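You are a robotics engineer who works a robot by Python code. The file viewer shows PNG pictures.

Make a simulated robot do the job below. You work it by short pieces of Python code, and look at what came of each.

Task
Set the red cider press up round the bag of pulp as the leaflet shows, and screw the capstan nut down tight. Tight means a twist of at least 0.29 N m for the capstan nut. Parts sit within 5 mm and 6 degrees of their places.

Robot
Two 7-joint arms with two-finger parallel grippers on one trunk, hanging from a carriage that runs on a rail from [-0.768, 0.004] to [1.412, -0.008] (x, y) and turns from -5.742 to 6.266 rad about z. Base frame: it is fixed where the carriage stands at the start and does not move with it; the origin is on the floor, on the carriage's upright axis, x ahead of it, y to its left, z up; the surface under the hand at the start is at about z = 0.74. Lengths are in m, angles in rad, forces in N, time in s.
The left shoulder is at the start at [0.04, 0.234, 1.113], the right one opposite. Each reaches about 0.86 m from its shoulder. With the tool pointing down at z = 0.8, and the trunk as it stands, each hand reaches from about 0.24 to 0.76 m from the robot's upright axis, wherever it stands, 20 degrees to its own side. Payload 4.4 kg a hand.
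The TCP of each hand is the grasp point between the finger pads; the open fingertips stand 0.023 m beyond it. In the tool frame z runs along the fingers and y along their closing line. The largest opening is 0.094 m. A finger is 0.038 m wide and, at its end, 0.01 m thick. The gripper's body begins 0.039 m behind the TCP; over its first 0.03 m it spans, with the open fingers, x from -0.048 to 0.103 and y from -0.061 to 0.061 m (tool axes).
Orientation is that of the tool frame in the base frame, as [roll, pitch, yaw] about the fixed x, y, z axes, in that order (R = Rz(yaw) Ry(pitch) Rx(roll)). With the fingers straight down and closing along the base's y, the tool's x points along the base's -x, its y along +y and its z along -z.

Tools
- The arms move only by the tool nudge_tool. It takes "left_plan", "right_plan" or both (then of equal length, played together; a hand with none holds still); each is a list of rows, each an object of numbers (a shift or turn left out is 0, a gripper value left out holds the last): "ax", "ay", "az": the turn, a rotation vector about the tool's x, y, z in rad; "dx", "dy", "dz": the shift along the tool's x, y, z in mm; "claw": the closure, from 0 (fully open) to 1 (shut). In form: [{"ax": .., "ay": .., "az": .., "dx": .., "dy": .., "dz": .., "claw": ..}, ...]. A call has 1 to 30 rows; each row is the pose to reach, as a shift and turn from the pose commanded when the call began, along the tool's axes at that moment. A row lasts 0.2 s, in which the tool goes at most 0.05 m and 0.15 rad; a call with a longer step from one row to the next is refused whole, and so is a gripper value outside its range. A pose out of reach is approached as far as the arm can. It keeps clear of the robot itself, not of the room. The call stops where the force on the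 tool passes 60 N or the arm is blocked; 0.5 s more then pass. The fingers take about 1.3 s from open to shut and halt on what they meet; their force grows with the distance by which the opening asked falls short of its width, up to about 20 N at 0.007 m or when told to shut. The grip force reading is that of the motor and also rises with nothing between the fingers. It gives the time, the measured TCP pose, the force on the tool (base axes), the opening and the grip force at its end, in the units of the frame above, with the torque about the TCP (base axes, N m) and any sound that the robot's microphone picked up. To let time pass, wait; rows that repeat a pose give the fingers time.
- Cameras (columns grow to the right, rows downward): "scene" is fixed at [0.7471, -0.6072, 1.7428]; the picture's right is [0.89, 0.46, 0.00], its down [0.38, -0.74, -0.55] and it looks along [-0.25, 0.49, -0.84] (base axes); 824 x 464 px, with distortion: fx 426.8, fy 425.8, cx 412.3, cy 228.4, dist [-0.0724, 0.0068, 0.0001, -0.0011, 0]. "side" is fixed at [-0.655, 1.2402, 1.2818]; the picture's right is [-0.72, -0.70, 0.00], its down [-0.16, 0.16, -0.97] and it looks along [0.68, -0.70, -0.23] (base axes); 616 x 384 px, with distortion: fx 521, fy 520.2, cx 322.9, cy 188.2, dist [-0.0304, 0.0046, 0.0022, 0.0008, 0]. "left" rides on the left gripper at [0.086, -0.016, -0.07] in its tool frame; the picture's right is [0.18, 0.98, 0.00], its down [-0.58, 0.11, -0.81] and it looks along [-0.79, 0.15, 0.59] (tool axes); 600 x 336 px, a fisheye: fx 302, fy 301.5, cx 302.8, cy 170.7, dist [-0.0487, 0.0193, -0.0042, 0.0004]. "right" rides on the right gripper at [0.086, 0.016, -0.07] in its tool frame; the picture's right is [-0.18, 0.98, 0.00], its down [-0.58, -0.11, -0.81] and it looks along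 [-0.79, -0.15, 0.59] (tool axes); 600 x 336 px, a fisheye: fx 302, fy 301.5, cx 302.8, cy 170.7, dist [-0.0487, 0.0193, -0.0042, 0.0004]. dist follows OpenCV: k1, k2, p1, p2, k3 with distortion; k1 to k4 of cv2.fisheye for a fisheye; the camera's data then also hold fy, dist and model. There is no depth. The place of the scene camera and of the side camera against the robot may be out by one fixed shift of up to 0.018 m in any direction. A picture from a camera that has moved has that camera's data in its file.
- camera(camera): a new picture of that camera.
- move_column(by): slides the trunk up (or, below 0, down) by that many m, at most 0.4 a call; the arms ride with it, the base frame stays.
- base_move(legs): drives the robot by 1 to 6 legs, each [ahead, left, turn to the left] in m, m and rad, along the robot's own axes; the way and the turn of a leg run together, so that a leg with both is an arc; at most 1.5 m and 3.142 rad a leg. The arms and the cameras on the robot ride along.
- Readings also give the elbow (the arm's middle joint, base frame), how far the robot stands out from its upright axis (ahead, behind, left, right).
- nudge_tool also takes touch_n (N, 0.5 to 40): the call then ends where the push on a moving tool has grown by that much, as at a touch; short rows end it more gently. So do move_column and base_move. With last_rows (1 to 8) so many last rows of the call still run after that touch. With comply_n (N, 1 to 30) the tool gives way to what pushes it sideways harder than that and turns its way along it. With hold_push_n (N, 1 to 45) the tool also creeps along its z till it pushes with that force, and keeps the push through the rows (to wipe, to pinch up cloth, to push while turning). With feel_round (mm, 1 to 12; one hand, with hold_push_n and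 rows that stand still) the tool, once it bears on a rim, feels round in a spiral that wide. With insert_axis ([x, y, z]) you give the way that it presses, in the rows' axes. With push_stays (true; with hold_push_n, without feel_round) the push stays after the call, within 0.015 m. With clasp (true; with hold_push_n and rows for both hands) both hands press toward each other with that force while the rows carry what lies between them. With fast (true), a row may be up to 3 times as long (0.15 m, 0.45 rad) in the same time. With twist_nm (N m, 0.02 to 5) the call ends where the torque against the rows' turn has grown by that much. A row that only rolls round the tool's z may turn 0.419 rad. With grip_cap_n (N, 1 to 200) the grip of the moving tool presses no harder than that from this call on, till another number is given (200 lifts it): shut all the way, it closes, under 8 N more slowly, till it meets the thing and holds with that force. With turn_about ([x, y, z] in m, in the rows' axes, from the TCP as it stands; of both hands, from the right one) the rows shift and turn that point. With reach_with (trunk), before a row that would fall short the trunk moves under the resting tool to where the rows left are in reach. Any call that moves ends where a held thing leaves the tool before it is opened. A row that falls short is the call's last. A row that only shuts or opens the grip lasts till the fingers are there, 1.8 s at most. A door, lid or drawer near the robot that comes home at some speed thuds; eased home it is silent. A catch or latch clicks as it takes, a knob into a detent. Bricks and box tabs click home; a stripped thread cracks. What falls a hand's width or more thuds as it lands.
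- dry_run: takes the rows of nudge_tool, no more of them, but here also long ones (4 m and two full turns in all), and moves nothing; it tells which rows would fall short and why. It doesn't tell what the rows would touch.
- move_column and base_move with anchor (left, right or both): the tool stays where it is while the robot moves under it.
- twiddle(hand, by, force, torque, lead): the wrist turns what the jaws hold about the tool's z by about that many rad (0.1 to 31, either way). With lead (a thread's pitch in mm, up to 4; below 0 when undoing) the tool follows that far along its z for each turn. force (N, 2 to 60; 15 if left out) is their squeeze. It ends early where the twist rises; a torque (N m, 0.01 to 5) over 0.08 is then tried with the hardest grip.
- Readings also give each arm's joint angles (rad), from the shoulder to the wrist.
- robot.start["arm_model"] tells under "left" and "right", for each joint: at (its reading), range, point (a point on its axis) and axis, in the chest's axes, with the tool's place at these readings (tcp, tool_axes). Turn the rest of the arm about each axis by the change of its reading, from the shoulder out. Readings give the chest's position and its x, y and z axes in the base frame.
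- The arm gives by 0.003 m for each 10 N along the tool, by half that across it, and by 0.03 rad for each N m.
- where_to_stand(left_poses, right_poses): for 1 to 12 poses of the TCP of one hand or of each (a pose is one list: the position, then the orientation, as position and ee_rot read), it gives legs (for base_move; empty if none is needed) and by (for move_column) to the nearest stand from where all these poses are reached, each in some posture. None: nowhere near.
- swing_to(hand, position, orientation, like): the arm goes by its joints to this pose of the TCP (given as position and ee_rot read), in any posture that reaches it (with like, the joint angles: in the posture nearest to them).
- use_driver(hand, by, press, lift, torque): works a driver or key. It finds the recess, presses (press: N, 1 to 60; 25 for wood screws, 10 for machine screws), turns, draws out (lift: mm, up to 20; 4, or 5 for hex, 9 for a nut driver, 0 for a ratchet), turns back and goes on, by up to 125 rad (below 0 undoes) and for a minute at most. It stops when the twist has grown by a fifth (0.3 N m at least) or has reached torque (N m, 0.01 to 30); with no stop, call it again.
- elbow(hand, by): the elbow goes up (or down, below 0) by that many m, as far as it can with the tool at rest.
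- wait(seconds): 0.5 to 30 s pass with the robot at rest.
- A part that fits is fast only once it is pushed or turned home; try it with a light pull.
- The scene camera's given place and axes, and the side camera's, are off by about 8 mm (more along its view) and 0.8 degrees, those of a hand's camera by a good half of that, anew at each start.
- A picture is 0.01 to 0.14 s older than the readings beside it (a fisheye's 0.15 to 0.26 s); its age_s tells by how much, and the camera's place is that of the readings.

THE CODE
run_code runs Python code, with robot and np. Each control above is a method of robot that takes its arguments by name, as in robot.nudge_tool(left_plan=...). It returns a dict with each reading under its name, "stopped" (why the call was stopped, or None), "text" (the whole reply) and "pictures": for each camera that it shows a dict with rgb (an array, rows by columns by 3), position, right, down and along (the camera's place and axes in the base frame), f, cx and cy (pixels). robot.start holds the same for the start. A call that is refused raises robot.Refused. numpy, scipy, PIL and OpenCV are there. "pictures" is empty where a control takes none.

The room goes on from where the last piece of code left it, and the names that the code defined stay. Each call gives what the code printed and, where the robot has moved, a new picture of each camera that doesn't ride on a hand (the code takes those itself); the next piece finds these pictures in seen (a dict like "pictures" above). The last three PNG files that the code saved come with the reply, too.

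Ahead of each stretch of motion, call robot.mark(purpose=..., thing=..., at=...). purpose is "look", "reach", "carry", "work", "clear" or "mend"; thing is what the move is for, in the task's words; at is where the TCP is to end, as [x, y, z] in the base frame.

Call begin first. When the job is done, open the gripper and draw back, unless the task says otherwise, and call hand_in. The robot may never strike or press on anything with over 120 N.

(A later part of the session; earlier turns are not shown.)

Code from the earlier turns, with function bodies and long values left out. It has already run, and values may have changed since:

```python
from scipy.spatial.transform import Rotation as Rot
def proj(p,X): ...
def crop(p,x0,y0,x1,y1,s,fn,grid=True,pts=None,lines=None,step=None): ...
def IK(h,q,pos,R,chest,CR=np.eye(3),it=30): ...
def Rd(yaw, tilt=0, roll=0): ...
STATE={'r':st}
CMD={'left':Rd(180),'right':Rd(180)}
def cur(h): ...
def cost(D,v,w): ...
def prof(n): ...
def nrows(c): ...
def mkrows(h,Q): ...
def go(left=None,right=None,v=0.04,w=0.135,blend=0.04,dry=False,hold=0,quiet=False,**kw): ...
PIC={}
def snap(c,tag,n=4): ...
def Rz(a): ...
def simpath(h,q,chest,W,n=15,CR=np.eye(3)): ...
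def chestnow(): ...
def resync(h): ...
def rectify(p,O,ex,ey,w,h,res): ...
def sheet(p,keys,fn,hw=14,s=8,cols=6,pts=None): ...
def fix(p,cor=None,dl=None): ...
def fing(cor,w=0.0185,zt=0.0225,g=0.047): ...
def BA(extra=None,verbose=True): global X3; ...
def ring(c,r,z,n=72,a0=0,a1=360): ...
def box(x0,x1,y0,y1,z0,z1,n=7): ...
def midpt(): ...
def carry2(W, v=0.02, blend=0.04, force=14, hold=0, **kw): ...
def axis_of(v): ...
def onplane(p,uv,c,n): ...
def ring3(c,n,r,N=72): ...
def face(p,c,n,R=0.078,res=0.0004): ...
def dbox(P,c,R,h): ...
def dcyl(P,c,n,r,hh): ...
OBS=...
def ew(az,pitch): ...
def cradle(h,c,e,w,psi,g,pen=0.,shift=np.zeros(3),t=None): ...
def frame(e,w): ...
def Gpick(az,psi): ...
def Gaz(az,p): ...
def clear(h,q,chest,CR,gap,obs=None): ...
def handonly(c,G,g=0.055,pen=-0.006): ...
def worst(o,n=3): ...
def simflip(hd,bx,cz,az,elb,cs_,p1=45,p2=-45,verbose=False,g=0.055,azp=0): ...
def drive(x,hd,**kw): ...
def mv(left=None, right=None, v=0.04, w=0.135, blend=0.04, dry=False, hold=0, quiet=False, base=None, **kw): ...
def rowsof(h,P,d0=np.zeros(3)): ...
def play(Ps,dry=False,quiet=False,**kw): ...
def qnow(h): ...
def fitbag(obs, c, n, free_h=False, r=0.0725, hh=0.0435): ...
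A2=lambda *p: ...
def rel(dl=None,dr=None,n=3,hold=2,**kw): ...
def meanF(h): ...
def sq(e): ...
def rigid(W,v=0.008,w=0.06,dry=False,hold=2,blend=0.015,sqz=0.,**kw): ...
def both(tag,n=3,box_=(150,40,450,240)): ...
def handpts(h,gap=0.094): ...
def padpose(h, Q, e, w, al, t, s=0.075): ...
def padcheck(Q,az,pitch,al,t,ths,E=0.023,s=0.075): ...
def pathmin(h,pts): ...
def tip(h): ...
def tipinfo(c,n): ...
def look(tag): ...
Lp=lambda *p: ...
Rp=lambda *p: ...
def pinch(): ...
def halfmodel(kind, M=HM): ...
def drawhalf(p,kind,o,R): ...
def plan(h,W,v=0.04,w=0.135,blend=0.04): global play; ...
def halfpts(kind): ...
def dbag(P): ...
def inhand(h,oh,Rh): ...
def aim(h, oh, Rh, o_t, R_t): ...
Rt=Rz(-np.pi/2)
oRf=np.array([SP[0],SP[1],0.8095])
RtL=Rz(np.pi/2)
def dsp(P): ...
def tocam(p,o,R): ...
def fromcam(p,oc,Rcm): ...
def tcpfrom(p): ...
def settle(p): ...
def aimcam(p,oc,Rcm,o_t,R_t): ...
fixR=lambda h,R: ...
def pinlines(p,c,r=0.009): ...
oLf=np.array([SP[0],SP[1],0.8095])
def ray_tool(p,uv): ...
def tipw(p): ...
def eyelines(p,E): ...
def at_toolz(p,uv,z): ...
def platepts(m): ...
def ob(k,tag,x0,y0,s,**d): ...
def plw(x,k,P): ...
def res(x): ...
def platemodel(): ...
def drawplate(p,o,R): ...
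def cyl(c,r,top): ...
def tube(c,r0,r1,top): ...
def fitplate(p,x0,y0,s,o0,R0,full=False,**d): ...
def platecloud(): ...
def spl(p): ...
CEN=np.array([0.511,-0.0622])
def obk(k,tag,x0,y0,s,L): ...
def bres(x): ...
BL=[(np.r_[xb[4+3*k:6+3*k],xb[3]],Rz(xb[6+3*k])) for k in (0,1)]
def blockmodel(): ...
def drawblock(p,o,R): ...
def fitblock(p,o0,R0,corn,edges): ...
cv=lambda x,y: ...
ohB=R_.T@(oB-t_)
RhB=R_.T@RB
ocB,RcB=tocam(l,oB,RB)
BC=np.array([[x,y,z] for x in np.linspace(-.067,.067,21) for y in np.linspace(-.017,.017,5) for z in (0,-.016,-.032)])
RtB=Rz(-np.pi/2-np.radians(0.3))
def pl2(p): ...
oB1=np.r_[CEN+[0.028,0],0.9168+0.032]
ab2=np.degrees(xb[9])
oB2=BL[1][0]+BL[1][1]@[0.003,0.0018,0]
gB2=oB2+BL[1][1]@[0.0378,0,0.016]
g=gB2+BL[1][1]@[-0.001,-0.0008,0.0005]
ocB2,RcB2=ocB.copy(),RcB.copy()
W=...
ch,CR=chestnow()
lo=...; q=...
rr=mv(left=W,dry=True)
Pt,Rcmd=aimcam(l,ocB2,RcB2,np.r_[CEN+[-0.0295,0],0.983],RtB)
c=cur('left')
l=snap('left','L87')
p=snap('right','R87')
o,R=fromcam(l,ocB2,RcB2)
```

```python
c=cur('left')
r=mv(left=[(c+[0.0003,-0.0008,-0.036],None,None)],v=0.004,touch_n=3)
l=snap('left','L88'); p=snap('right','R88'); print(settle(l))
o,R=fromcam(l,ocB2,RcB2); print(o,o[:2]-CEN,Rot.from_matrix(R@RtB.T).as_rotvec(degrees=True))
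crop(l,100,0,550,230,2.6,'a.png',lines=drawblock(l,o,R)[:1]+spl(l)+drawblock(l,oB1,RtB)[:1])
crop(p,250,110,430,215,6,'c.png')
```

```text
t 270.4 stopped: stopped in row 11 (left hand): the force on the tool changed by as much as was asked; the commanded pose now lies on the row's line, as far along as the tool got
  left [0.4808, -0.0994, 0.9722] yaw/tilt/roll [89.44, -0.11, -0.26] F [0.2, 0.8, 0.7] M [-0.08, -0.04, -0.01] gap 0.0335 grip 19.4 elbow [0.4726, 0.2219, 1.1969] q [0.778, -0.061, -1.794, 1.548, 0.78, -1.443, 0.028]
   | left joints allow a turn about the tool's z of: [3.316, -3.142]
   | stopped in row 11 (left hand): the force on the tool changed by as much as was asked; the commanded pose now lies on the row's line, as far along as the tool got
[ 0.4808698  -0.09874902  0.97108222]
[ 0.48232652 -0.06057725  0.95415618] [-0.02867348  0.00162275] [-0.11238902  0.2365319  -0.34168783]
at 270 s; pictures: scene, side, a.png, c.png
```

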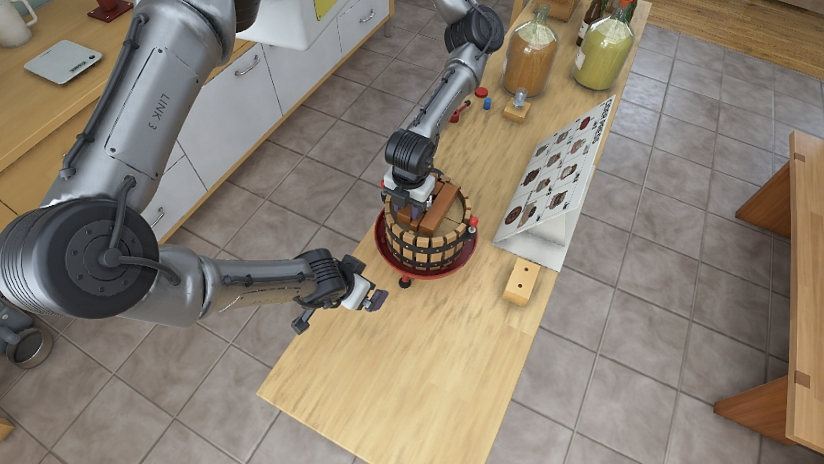

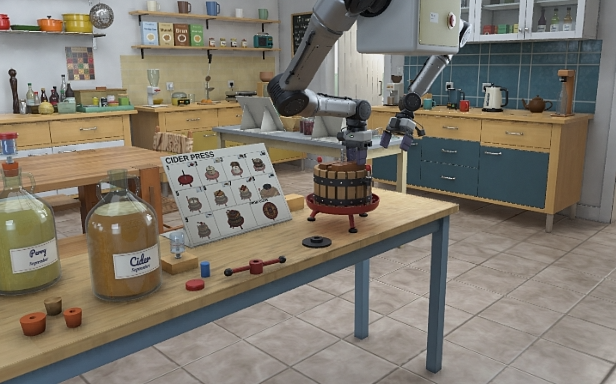

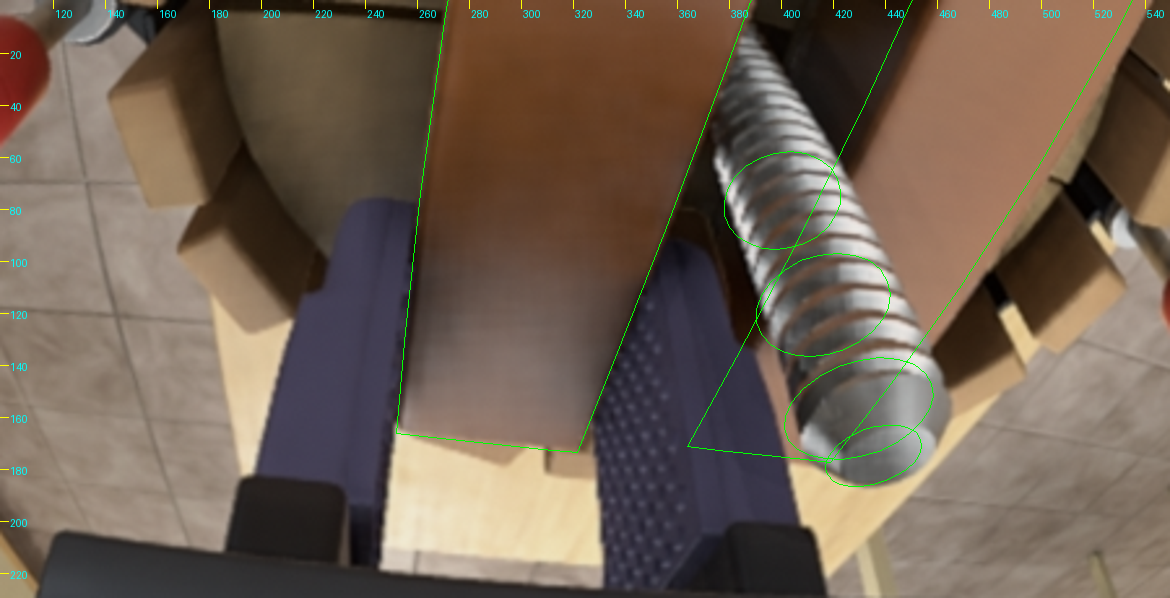

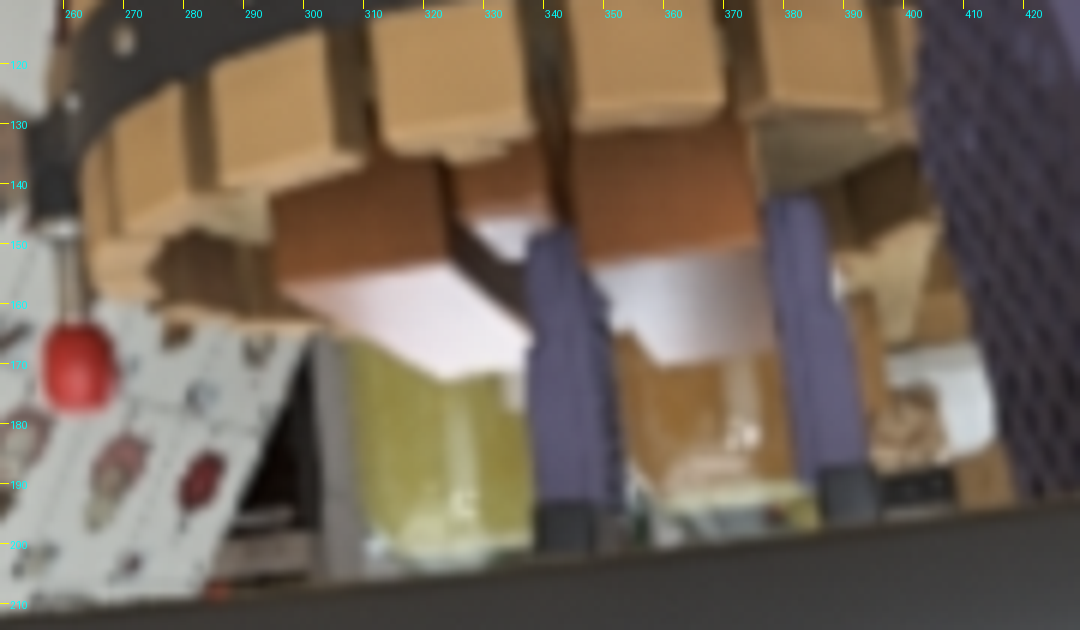

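```python
c=cur('left')
r=mv(left=[(c+[0.002,-0.0012,0.0003],None,None)],v=0.004,hold=1,quiet=True)
robot.mark(purpose="clear",thing="second block",at=[0.48,-0.10,1.04])
r=mv(left=[(cur('left'),None,0.57)],hold=4)
l=snap('left','L89'); p=snap('right','R89'); print(settle(l))
oB2f=np.r_[CEN+[-0.028,0],0.9168+0.033]; oB1[2]=0.9498
crop(l,100,0,550,230,2.6,'a.png',lines=drawblock(l,oB2f,RtB)[:1]+spl(l)+drawblock(l,oB1,RtB)[:1])
crop(p,250,110,430,215,6,'c.png')
crop(PIC['R48'],160,90,230,150,14,'b.png')
```

```text
t 272.7 stopped: None
  left [0.4837, -0.1011, 0.9731] yaw/tilt/roll [89.44, -0.11, -0.38] F [-0.5, 0.4, 0.6] M [-0.02, -0.03, 0.06] gap 0.0405 grip 0.1 elbow [0.4719, 0.2195, 1.2009] q [0.78, -0.066, -1.792, 1.539, 0.784, -1.442, 0.024]
   | left_mean force: [-0.13, 0.21, -0.02]
   | right_mean force: [-0.02, 0.03, 0.13]
   | left joints allow a turn about the tool's z of: [3.316, -2.967]
[ 0.48329945 -0.10018142  0.97191788]
at 273 s; pictures: scene, side, a.png, c.png, b.png
```

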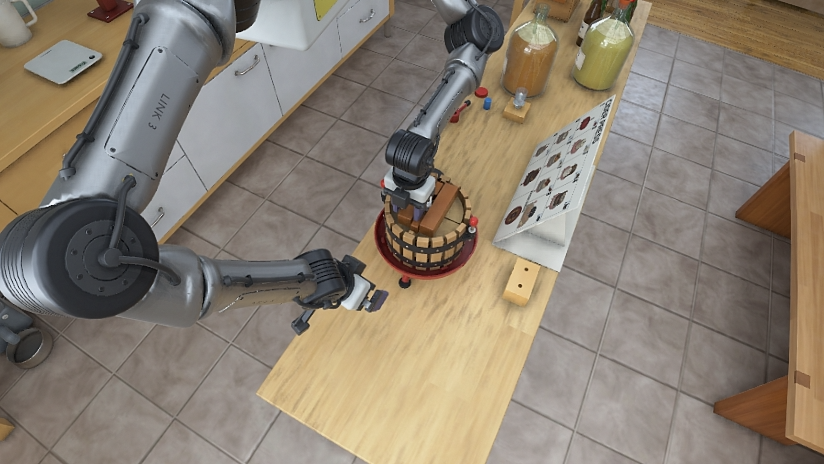

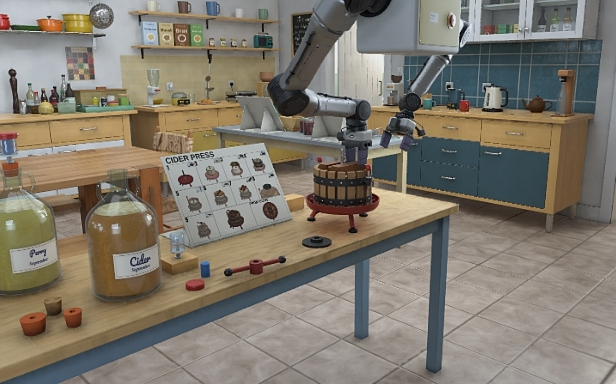

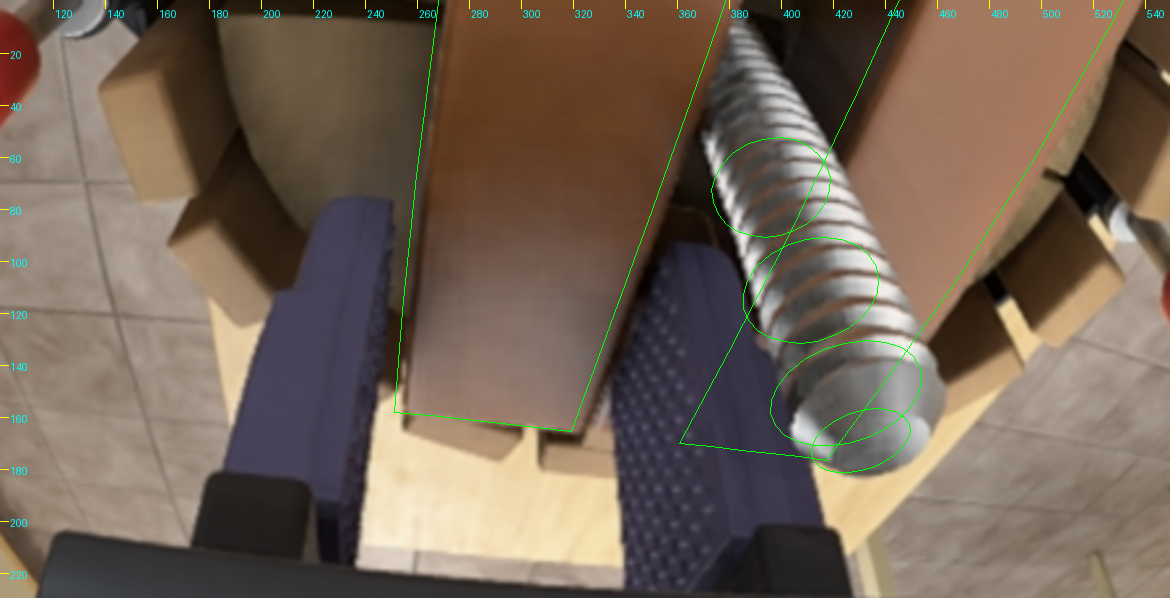

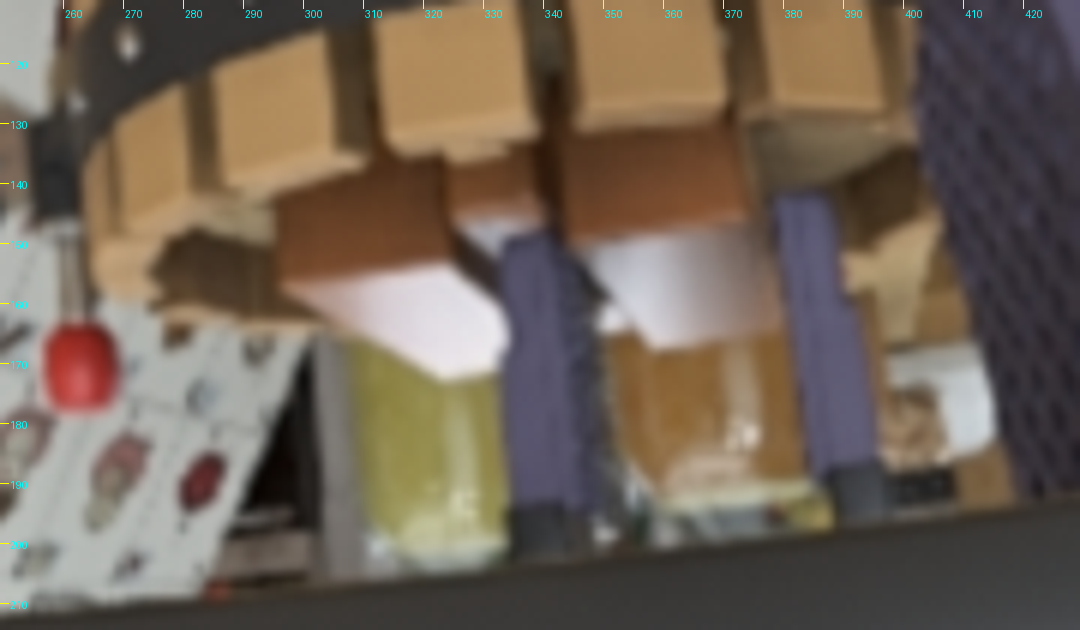

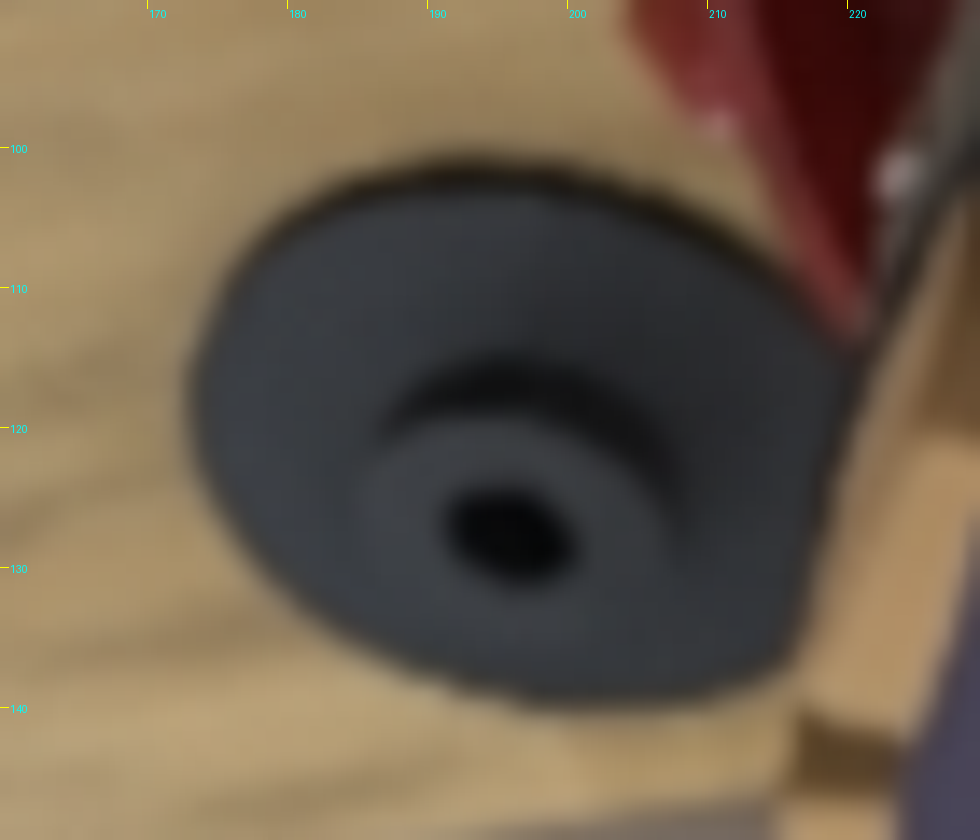

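```python
WA=np.array([0.4188,0.1606,0.7556]); gW=WA+[0,0,0.0148]
OBS['blockB']=lambda P:dbox(P,np.r_[CEN+[-0.0285,0],0.934],np.eye(3),np.array([.017,.067,.017]))
robot.mark(purpose="reach",thing="washer",at=[float(x) for x in gW])
c=cur('left')
W=[(c+[-0.004,0,0.07],None,None),(np.array([0.45,0.03,1.04]),None,0.45),(gW+[0,0.004,0.17],fixR('left',Rd(90)),0.42),(gW+[0,0,0.04],None,None)]
q=qnow('left'); ch,CR=chestnow()
for Pp,R,cl in plan('left',W+[(gW,None,None)],v=0.04,blend=0.02):
    q,e=IK('left',q,Pp,R,ch,CR); o_=clear('left',q,ch,CR,0.05); o_={k:v for k,v in o_.items() if 'washer' not in k}; print(Pp.round(3),worst(o_,2))
r=mv(left=W,v=0.04,blend=0.02,hold=3)
l=snap('left','L90'); s=snap('scene','S90'); print(settle(l))
def wl(p,c): f=fix(p); return [proj(f,ring(c[:2],rr,c[2]-dz,40)) for rr,dz in ((0.009,0),(0.0196,0),(0.0196,0.0115),(0.0456,0.0115))]
crop(l,180,0,440,200,4.5,'a.png',lines=wl(l,WA))
crop(s,350,160,510,310,7,'b.png',lines=drawblock(s,oB1,RtB)[:1]+drawblock(s,oB2f,RtB)[:1])
```

```text
[ 0.483 -0.1    0.985] [('lH-spindle', 0.011), ('lH-blockA', 0.012)]
[ 0.481 -0.1    1.013] [('lH-spindle', 0.012), ('lH-blockB', 0.039)]
[ 0.476 -0.084  1.041] [('lH-spindle', 0.016), ('lH-blockB', 0.067)]
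[ 0.468 -0.048  1.041] [('lH-spindle', 0.016), ('lH-pinB', 0.063)]
[ 0.459 -0.011  1.041] [('lH-spindle', 0.031), ('lH-pinB', 0.066)]
[0.451 0.025 1.038] [('lH-blockB', 0.064), ('lH-spindle', 0.065)]
[0.444 0.057 1.02 ] [('lH-blockB', 0.056), ('lH-basket', 0.059)]
[0.437 0.086 0.998] [('lH-basket', 0.049), ('lH-blockB', 0.067)]
[0.43  0.116 0.976] [('lH-basket', 0.064), ('lH-blockB', 0.092)]
[0.423 0.146 0.955] [('lH-basket', 0.091), ('lH-blockB', 0.108)]
[0.419 0.164 0.924] [('lH-basket', 0.093), ('lH-rim', 0.111)]
[0.419 0.163 0.887] [('lH-basket', 0.084), ('lH-rim', 0.091)]
[0.419 0.162 0.849] [('lH-spout', 0.075), ('lH-basket', 0.082)]
[0.419 0.161 0.812] [('lH-table', 0.049), ('lH-rim', 0.066)]
[0.419 0.161 0.784] [('lH-table', 0.021), ('lH-spout', 0.049)]
[0.419 0.161 0.77 ] [('lH-table', 0.008), ('lH-spout', 0.045)]
t 276.4 stopped: None
  left [0.4154, 0.1591, 0.8084] yaw/tilt/roll [90.01, -0.23, 0.32] F [0.0, 0.5, -0.2] M [0.0, -0.01, -0.01] gap 0.0546 grip 0.0 elbow [0.3761, 0.407, 1.175] q [0.618, 0.475, -1.953, 1.56, 0.499, -0.97, -0.079]
   | left_mean force: [-0.06, 0.16, -0.04]
   | right_mean force: [-0.2, -0.13, -0.28]
   | left joints allow a turn about the tool's z of: [3.491, -4.538]
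[0.4150758  0.15961322 0.80814015]
at 276 s; pictures: scene, side, a.png, b.png
```

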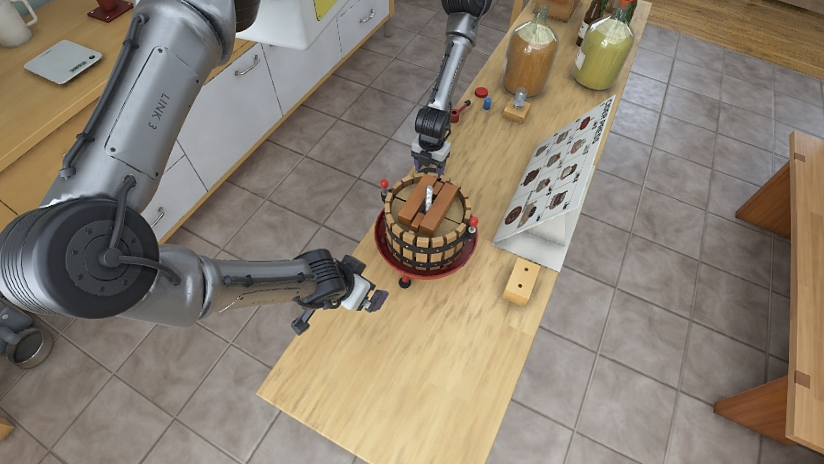

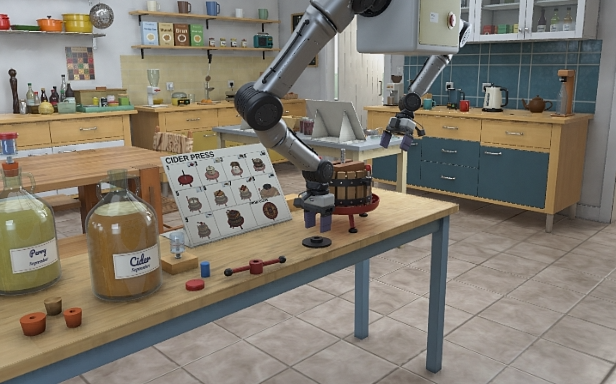

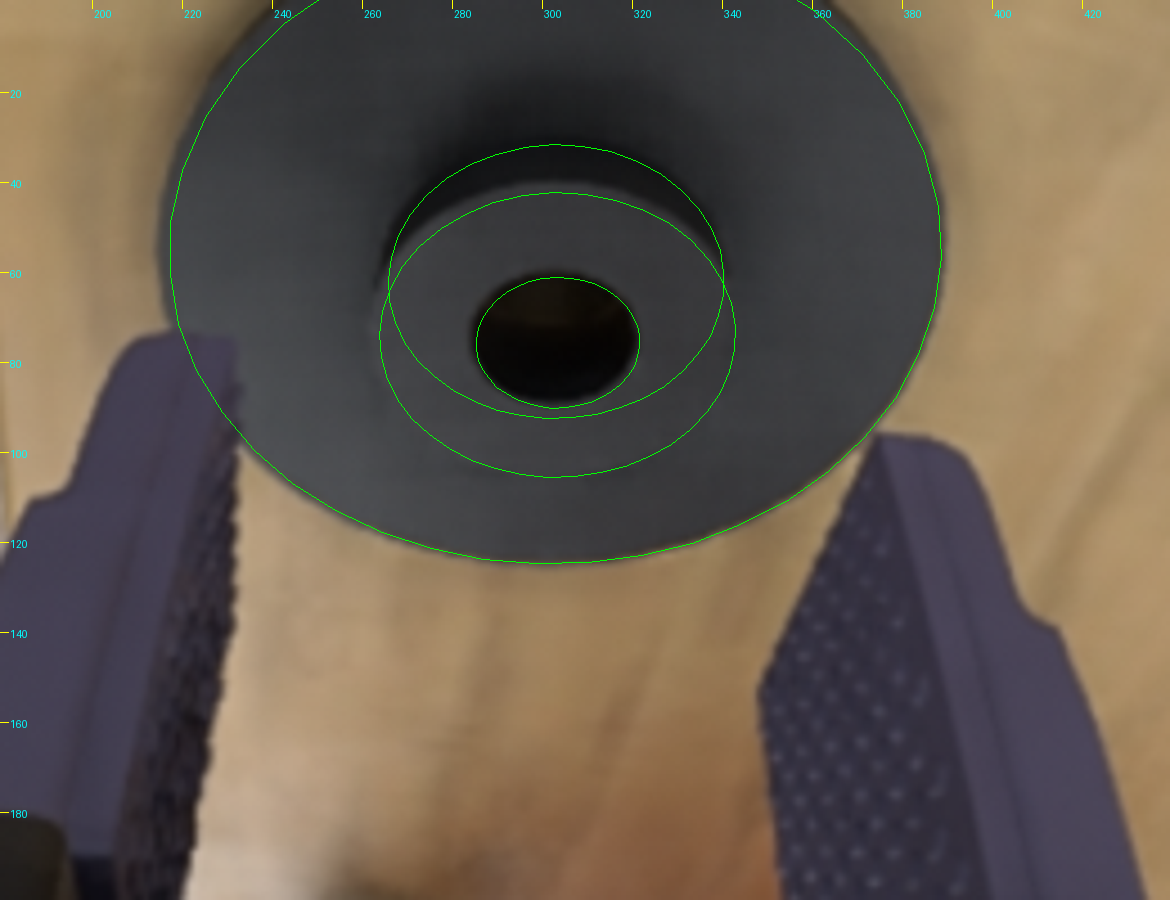

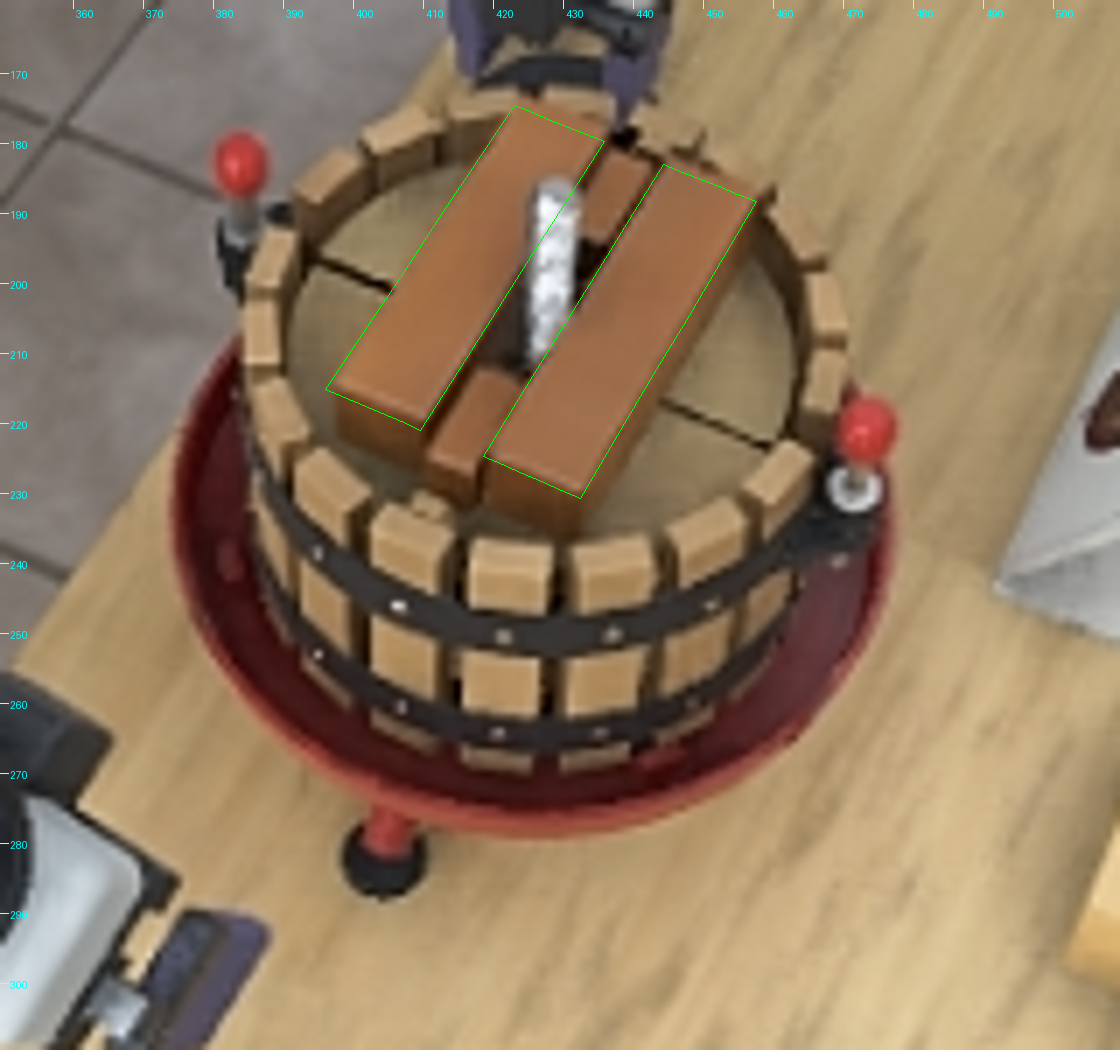

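```python
g=WA+[-0.0012,0.0005,0.0155]
r=mv(left=[(g+[0,0,0.018],fixR('left',Rd(90)),None),(g,None,0.47)],v=0.008,blend=0.008,hold=3,touch_n=3)
l=snap('left','L91'); d=snap('side','D91'); print(settle(l),g,tcpfrom(l)[0])
crop(l,160,0,440,220,4.2,'a.png',lines=wl(l,WA))
crop(d,290,205,345,255,16,'b.png')
```

```text
t 278.8 stopped: None
  left [0.4181, 0.1586, 0.772] yaw/tilt/roll [90.13, -0.11, -0.09] F [-0.9, -0.1, 0.1] M [0.0, 0.02, -0.02] gap 0.0497 grip 0.1 elbow [0.3734, 0.3856, 1.1674] q [0.576, 0.415, -1.95, 1.391, 0.525, -0.874, -0.129]
   | left_mean force: [0.31, 0.28, -0.41]
   | right_mean force: [0.36, 0.18, 0.21]
   | left joints allow a turn about the tool's z of: [3.316, -4.538]
[0.41927907 0.15885604 0.77132623] [0.4176 0.1611 0.7711] [0.42045814 0.15911207 0.77065246]
at 279 s; pictures: scene, side, a.png, b.png
```

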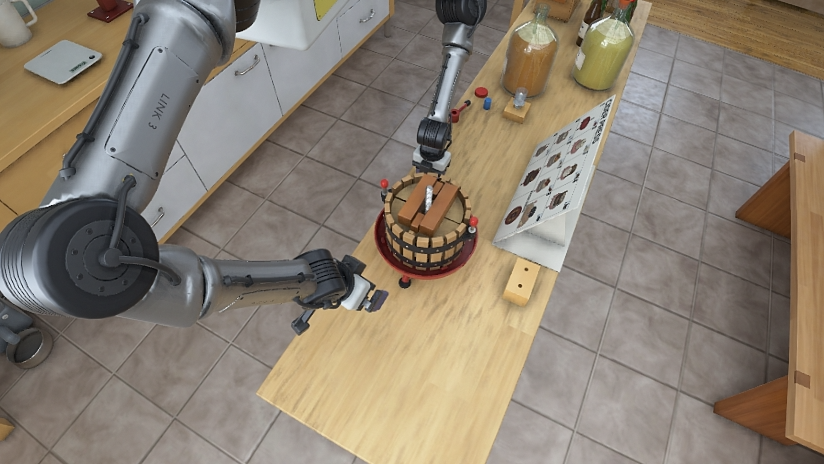

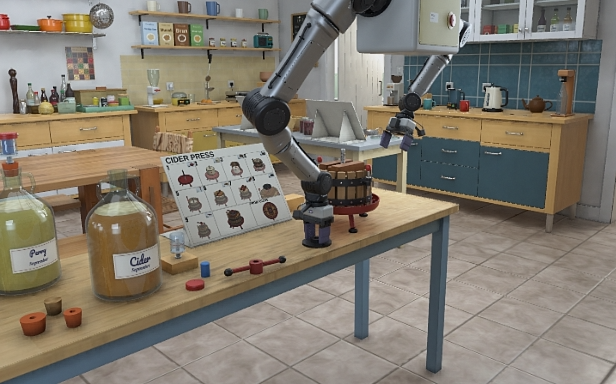

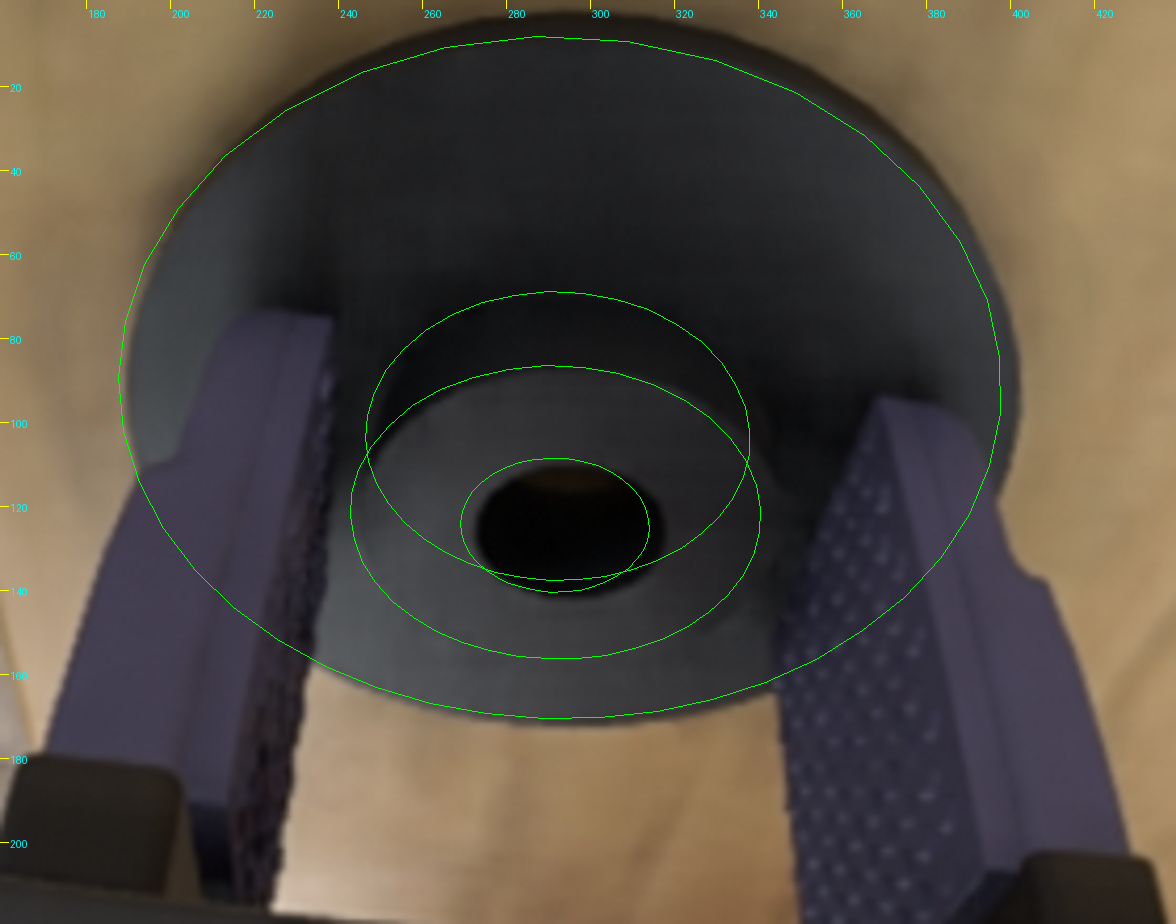

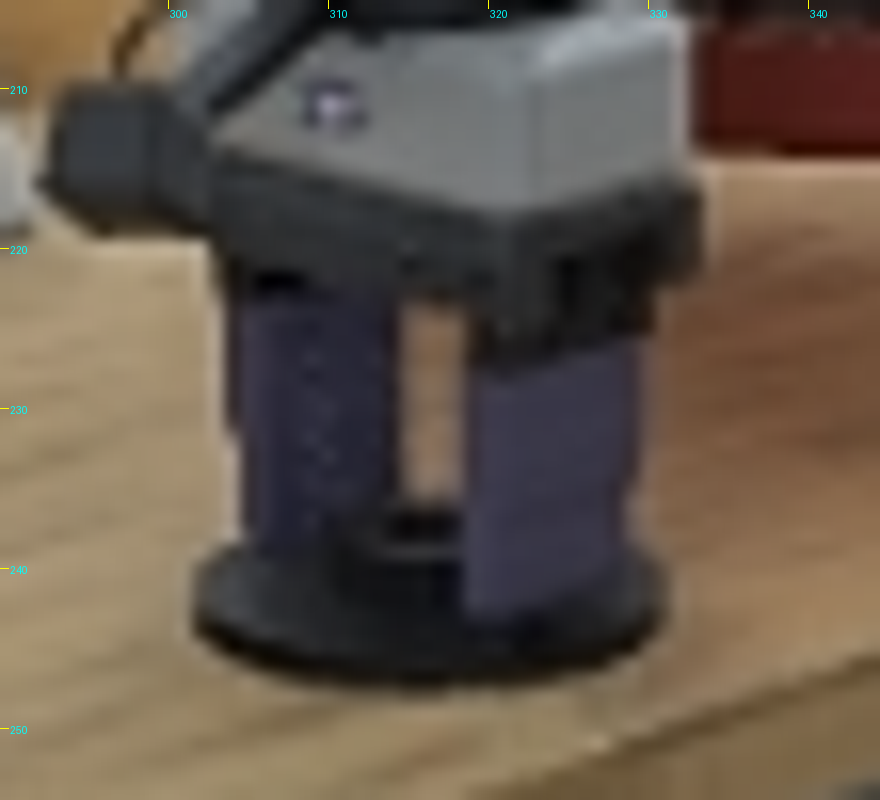

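```python
c=cur('left')
r=mv(left=[(c+[-0.0008,0.001,-0.002],None,0.52)],v=0.004,quiet=True)
r=mv(left=[(cur('left'),None,1.0)],hold=4)
l=snap('left','L92'); print(settle(l),tcpfrom(l)[0])
l_=dict(l); l_['rgb']=(255*(l['rgb']/255.)**0.55).astype(np.uint8)
crop(l_,160,0,440,220,4.2,'a.png',lines=wl(l,WA))
```

```text
t 281.4 stopped: None
  left [0.4196, 0.1574, 0.7698] yaw/tilt/roll [90.13, -0.11, -0.09] F [-1.0, -0.3, 1.5] M [-0.03, 0.24, -0.04] gap 0.0398 grip 19.7 elbow [0.3717, 0.3852, 1.164] q [0.572, 0.414, -1.948, 1.384, 0.524, -0.867, -0.131]
   | left_mean force: [-0.07, 0.0, 0.38]
   | right_mean force: [0.04, 0.02, 0.16]
   | left joints allow a turn about the tool's z of: [3.316, -4.538]
[0.41870585 0.15888313 0.76866051] [0.4178117  0.16036626 0.76752102]
at 281 s; pictures: scene, side, a.png
```

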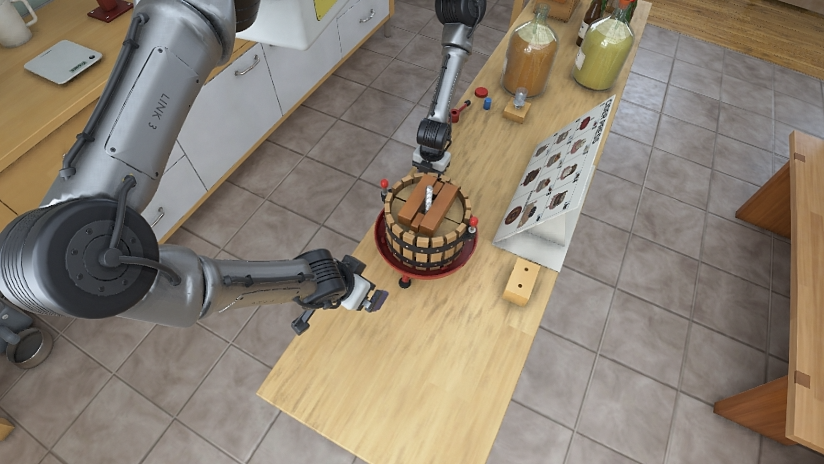

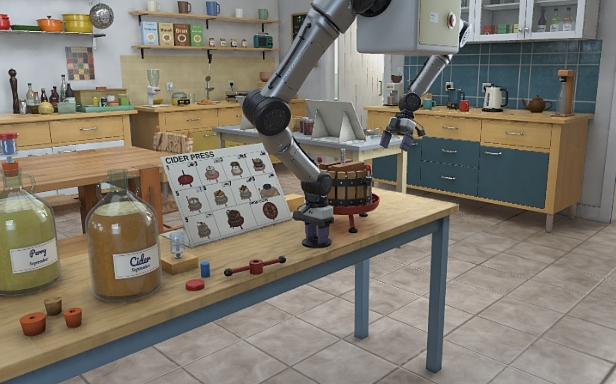

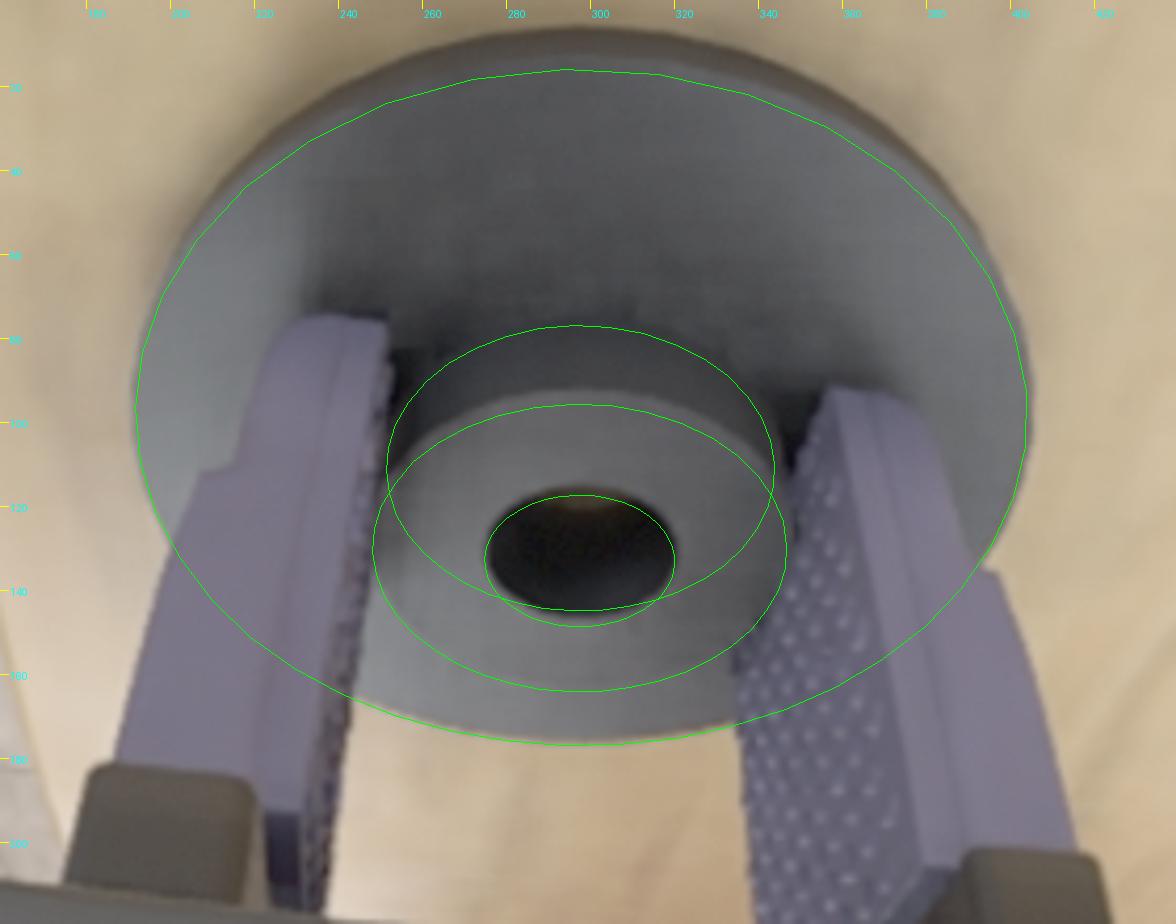

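```python
HW=at_toolz(l,(297.8,130.9),0.0125); print(HW)
t_,R_=tcpfrom(l); ocW,RcW=tocam(l,t_+R_@HW,np.eye(3))
SPT=np.array([0.5110,-0.0620])
Pt,Rcmd=aimcam(l,ocW,RcW,np.r_[SPT,1.002+0.018+0.014],np.eye(3)); print(Pt)
robot.mark(purpose="carry",thing="washer",at=[0.511,-0.062,0.981])
c=cur('left')
W=[(c+[0,0.003,0.16],None,None),(np.array([0.45,0.10,1.04]),None,None),(Pt+[-0.005,0.02,0.012],Rcmd,None),(Pt,None,None)]
WC=np.concatenate([ring([0,0],rr,z,24) for rr in (0.02,0.033,0.046) for z in (-0.012,-0.018)])
print(min(min(OBS[k](Pp+R@HW+WC).min() for k in ('basket','spindle','pinB','blockA','blockB','rim')) for Pp,R,cl in plan('left',W,v=0.03,blend=0.03)))
r=mv(left=W,v=0.03,blend=0.03,hold=3)
l=snap('left','L93'); p=snap('right','R93'); d=snap('side','D93'); print(settle(l))
o,R=fromcam(l,ocW,RcW); print(o,o[:2]-SPT,Rot.from_matrix(R).as_rotvec(degrees=True))
def stat(p): return drawhalf(p,'L',oLf,RtL)+drawhalf(p,'R',oRf,Rt)+drawblock(p,oB1,RtB)[:1]+drawblock(p,oB2f,RtB)[:1]
crop(l,100,0,550,230,2.6,'a.png',lines=wl(l,o)+stat(l))
crop(p,280,150,410,215,9,'b.png',lines=wl(p,o)+spl(p))
crop(d,315,115,370,165,16,'c.png',lines=wl(d,o)+spl(d))
```

```text
[0.00132709 0.00092612 0.0125    ]
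[ 0.51098173 -0.06483606  1.04763773]
0.018213950078122113
t 285.7 stopped: None
  left [0.5124, -0.0628, 1.0529] yaw/tilt/roll [90.13, 0.29, -0.15] F [-0.2, -0.1, -3.0] M [-0.02, 0.01, -0.01] gap 0.0398 grip 19.5 elbow [0.5058, 0.2624, 1.2345] q [0.92, 0.044, -1.703, 1.768, 0.904, -1.555, 0.056]
   | left_mean force: [0.27, -0.24, -4.37]
   | right_mean force: [-0.31, -0.01, -0.02]
   | left joints allow a turn about the tool's z of: [3.316, -3.665]
[ 0.51256477 -0.06182146  1.05207765]
[ 0.51364165 -0.05958192  1.03874743] [0.00264165 0.00241808] [-4.22165889e-01  1.38837487e-04  1.19812777e-02]
at 286 s; pictures: scene, side, a.png, b.png, c.png
```

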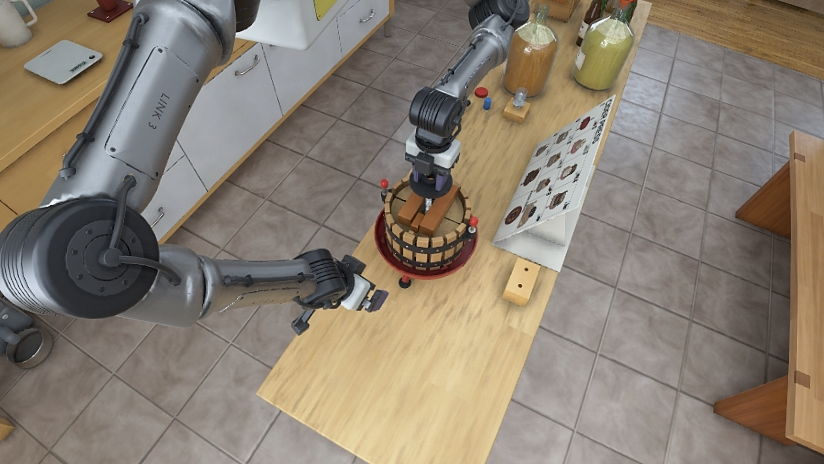

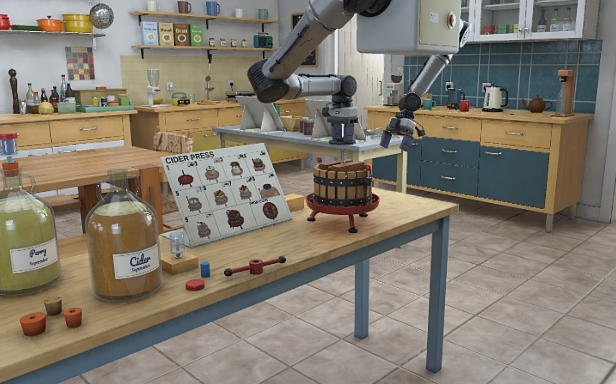

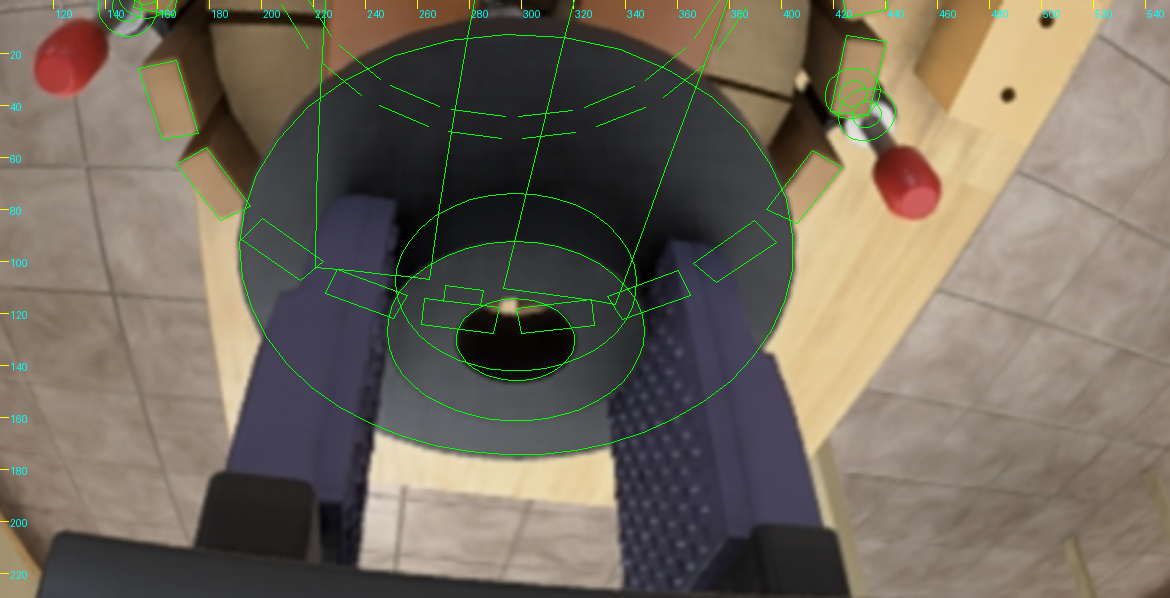

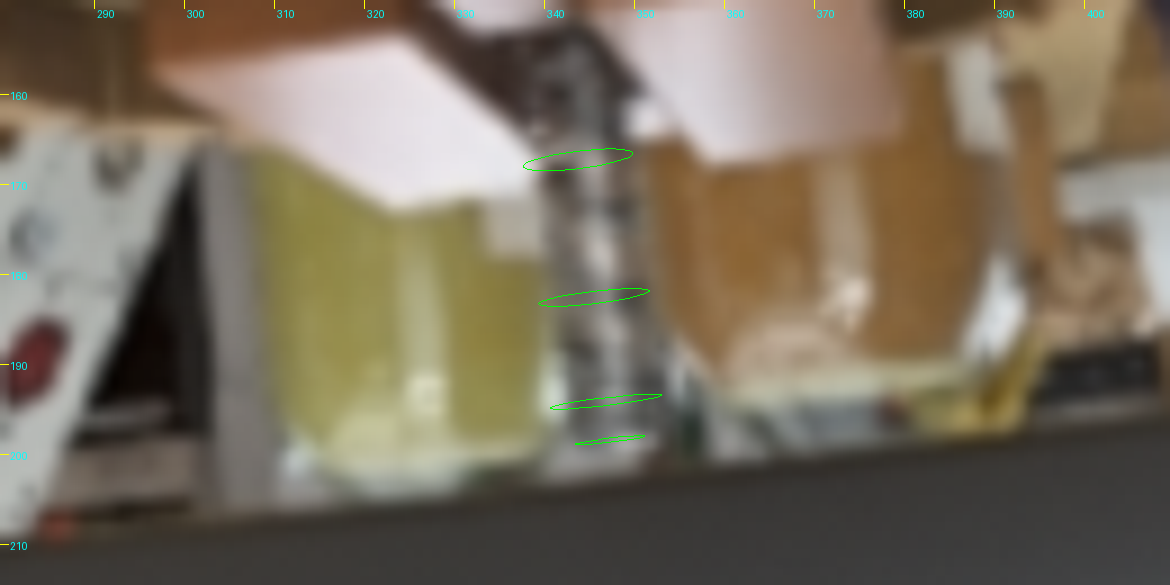

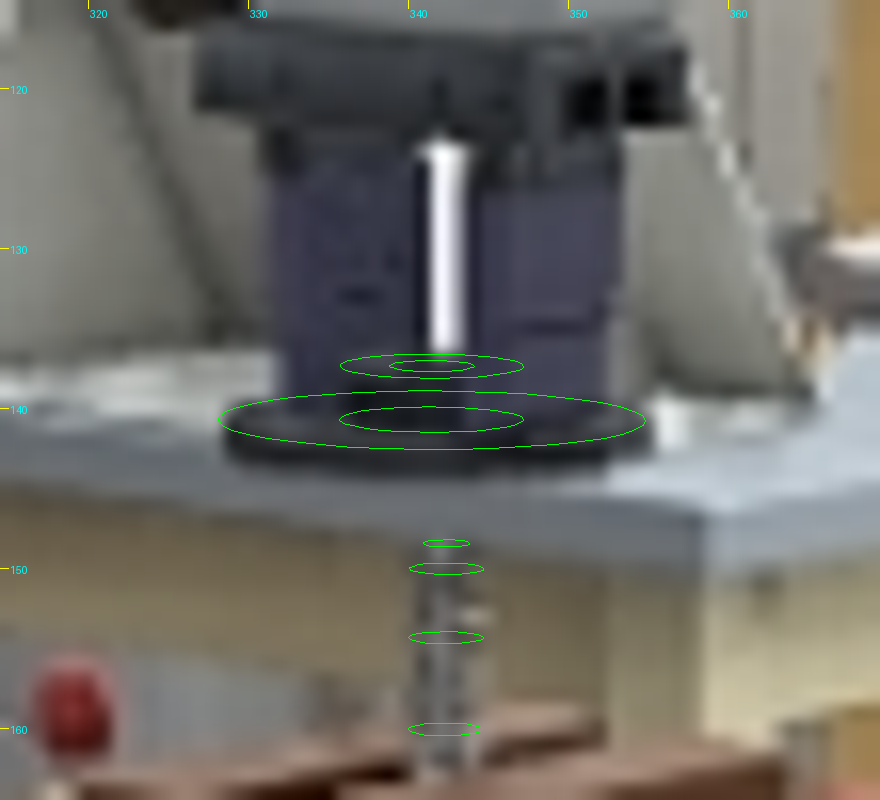

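```python
c=cur('left')
r=mv(left=[(c+[-0.002,-0.0018,-0.010],Rot.from_rotvec([np.radians(0.4),0,0]).as_matrix()@CMD['left'],None),(c+[-0.002,-0.0018,-0.076],None,None)],v=0.005,blend=0.004,touch_n=5)
l=snap('left','L94'); p=snap('right','R94'); d=snap('side','D94'); print(settle(l))
o,R=fromcam(l,ocW,RcW); print(o,o[:2]-SPT,Rot.from_matrix(R).as_rotvec(degrees=True))
crop(l,100,0,550,230,2.6,'a.png',lines=wl(l,o)+spl(l))
crop(p,250,110,430,215,6,'b.png')
```

```text
t 289.6 stopped: stopped in row 17 (left hand): the force on the tool changed by as much as was asked; the commanded pose now lies on the row's line, as far along as the tool got
  left [0.5112, -0.0639, 0.9851] yaw/tilt/roll [90.01, -0.11, -0.21] F [0.1, -0.2, -3.6] M [-0.01, -0.02, 0.01] gap 0.0398 grip 20.2 elbow [0.489, 0.2526, 1.2168] q [0.848, 0.023, -1.777, 1.607, 0.836, -1.429, 0.002]
   | left joints allow a turn about the tool's z of: [3.316, -3.665]
   | stopped in row 17 (left hand): the force on the tool changed by as much as was asked; the commanded pose now lies on the row's line, as far along as the tool got
[ 0.51093383 -0.06393092  0.98442723]
[ 0.51153966 -0.0625936   0.97125501] [ 0.00053966 -0.0005936 ] [ 0.07533114  0.19320532 -0.07219761]
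at 290 s; pictures: scene, side, a.png, b.png
```

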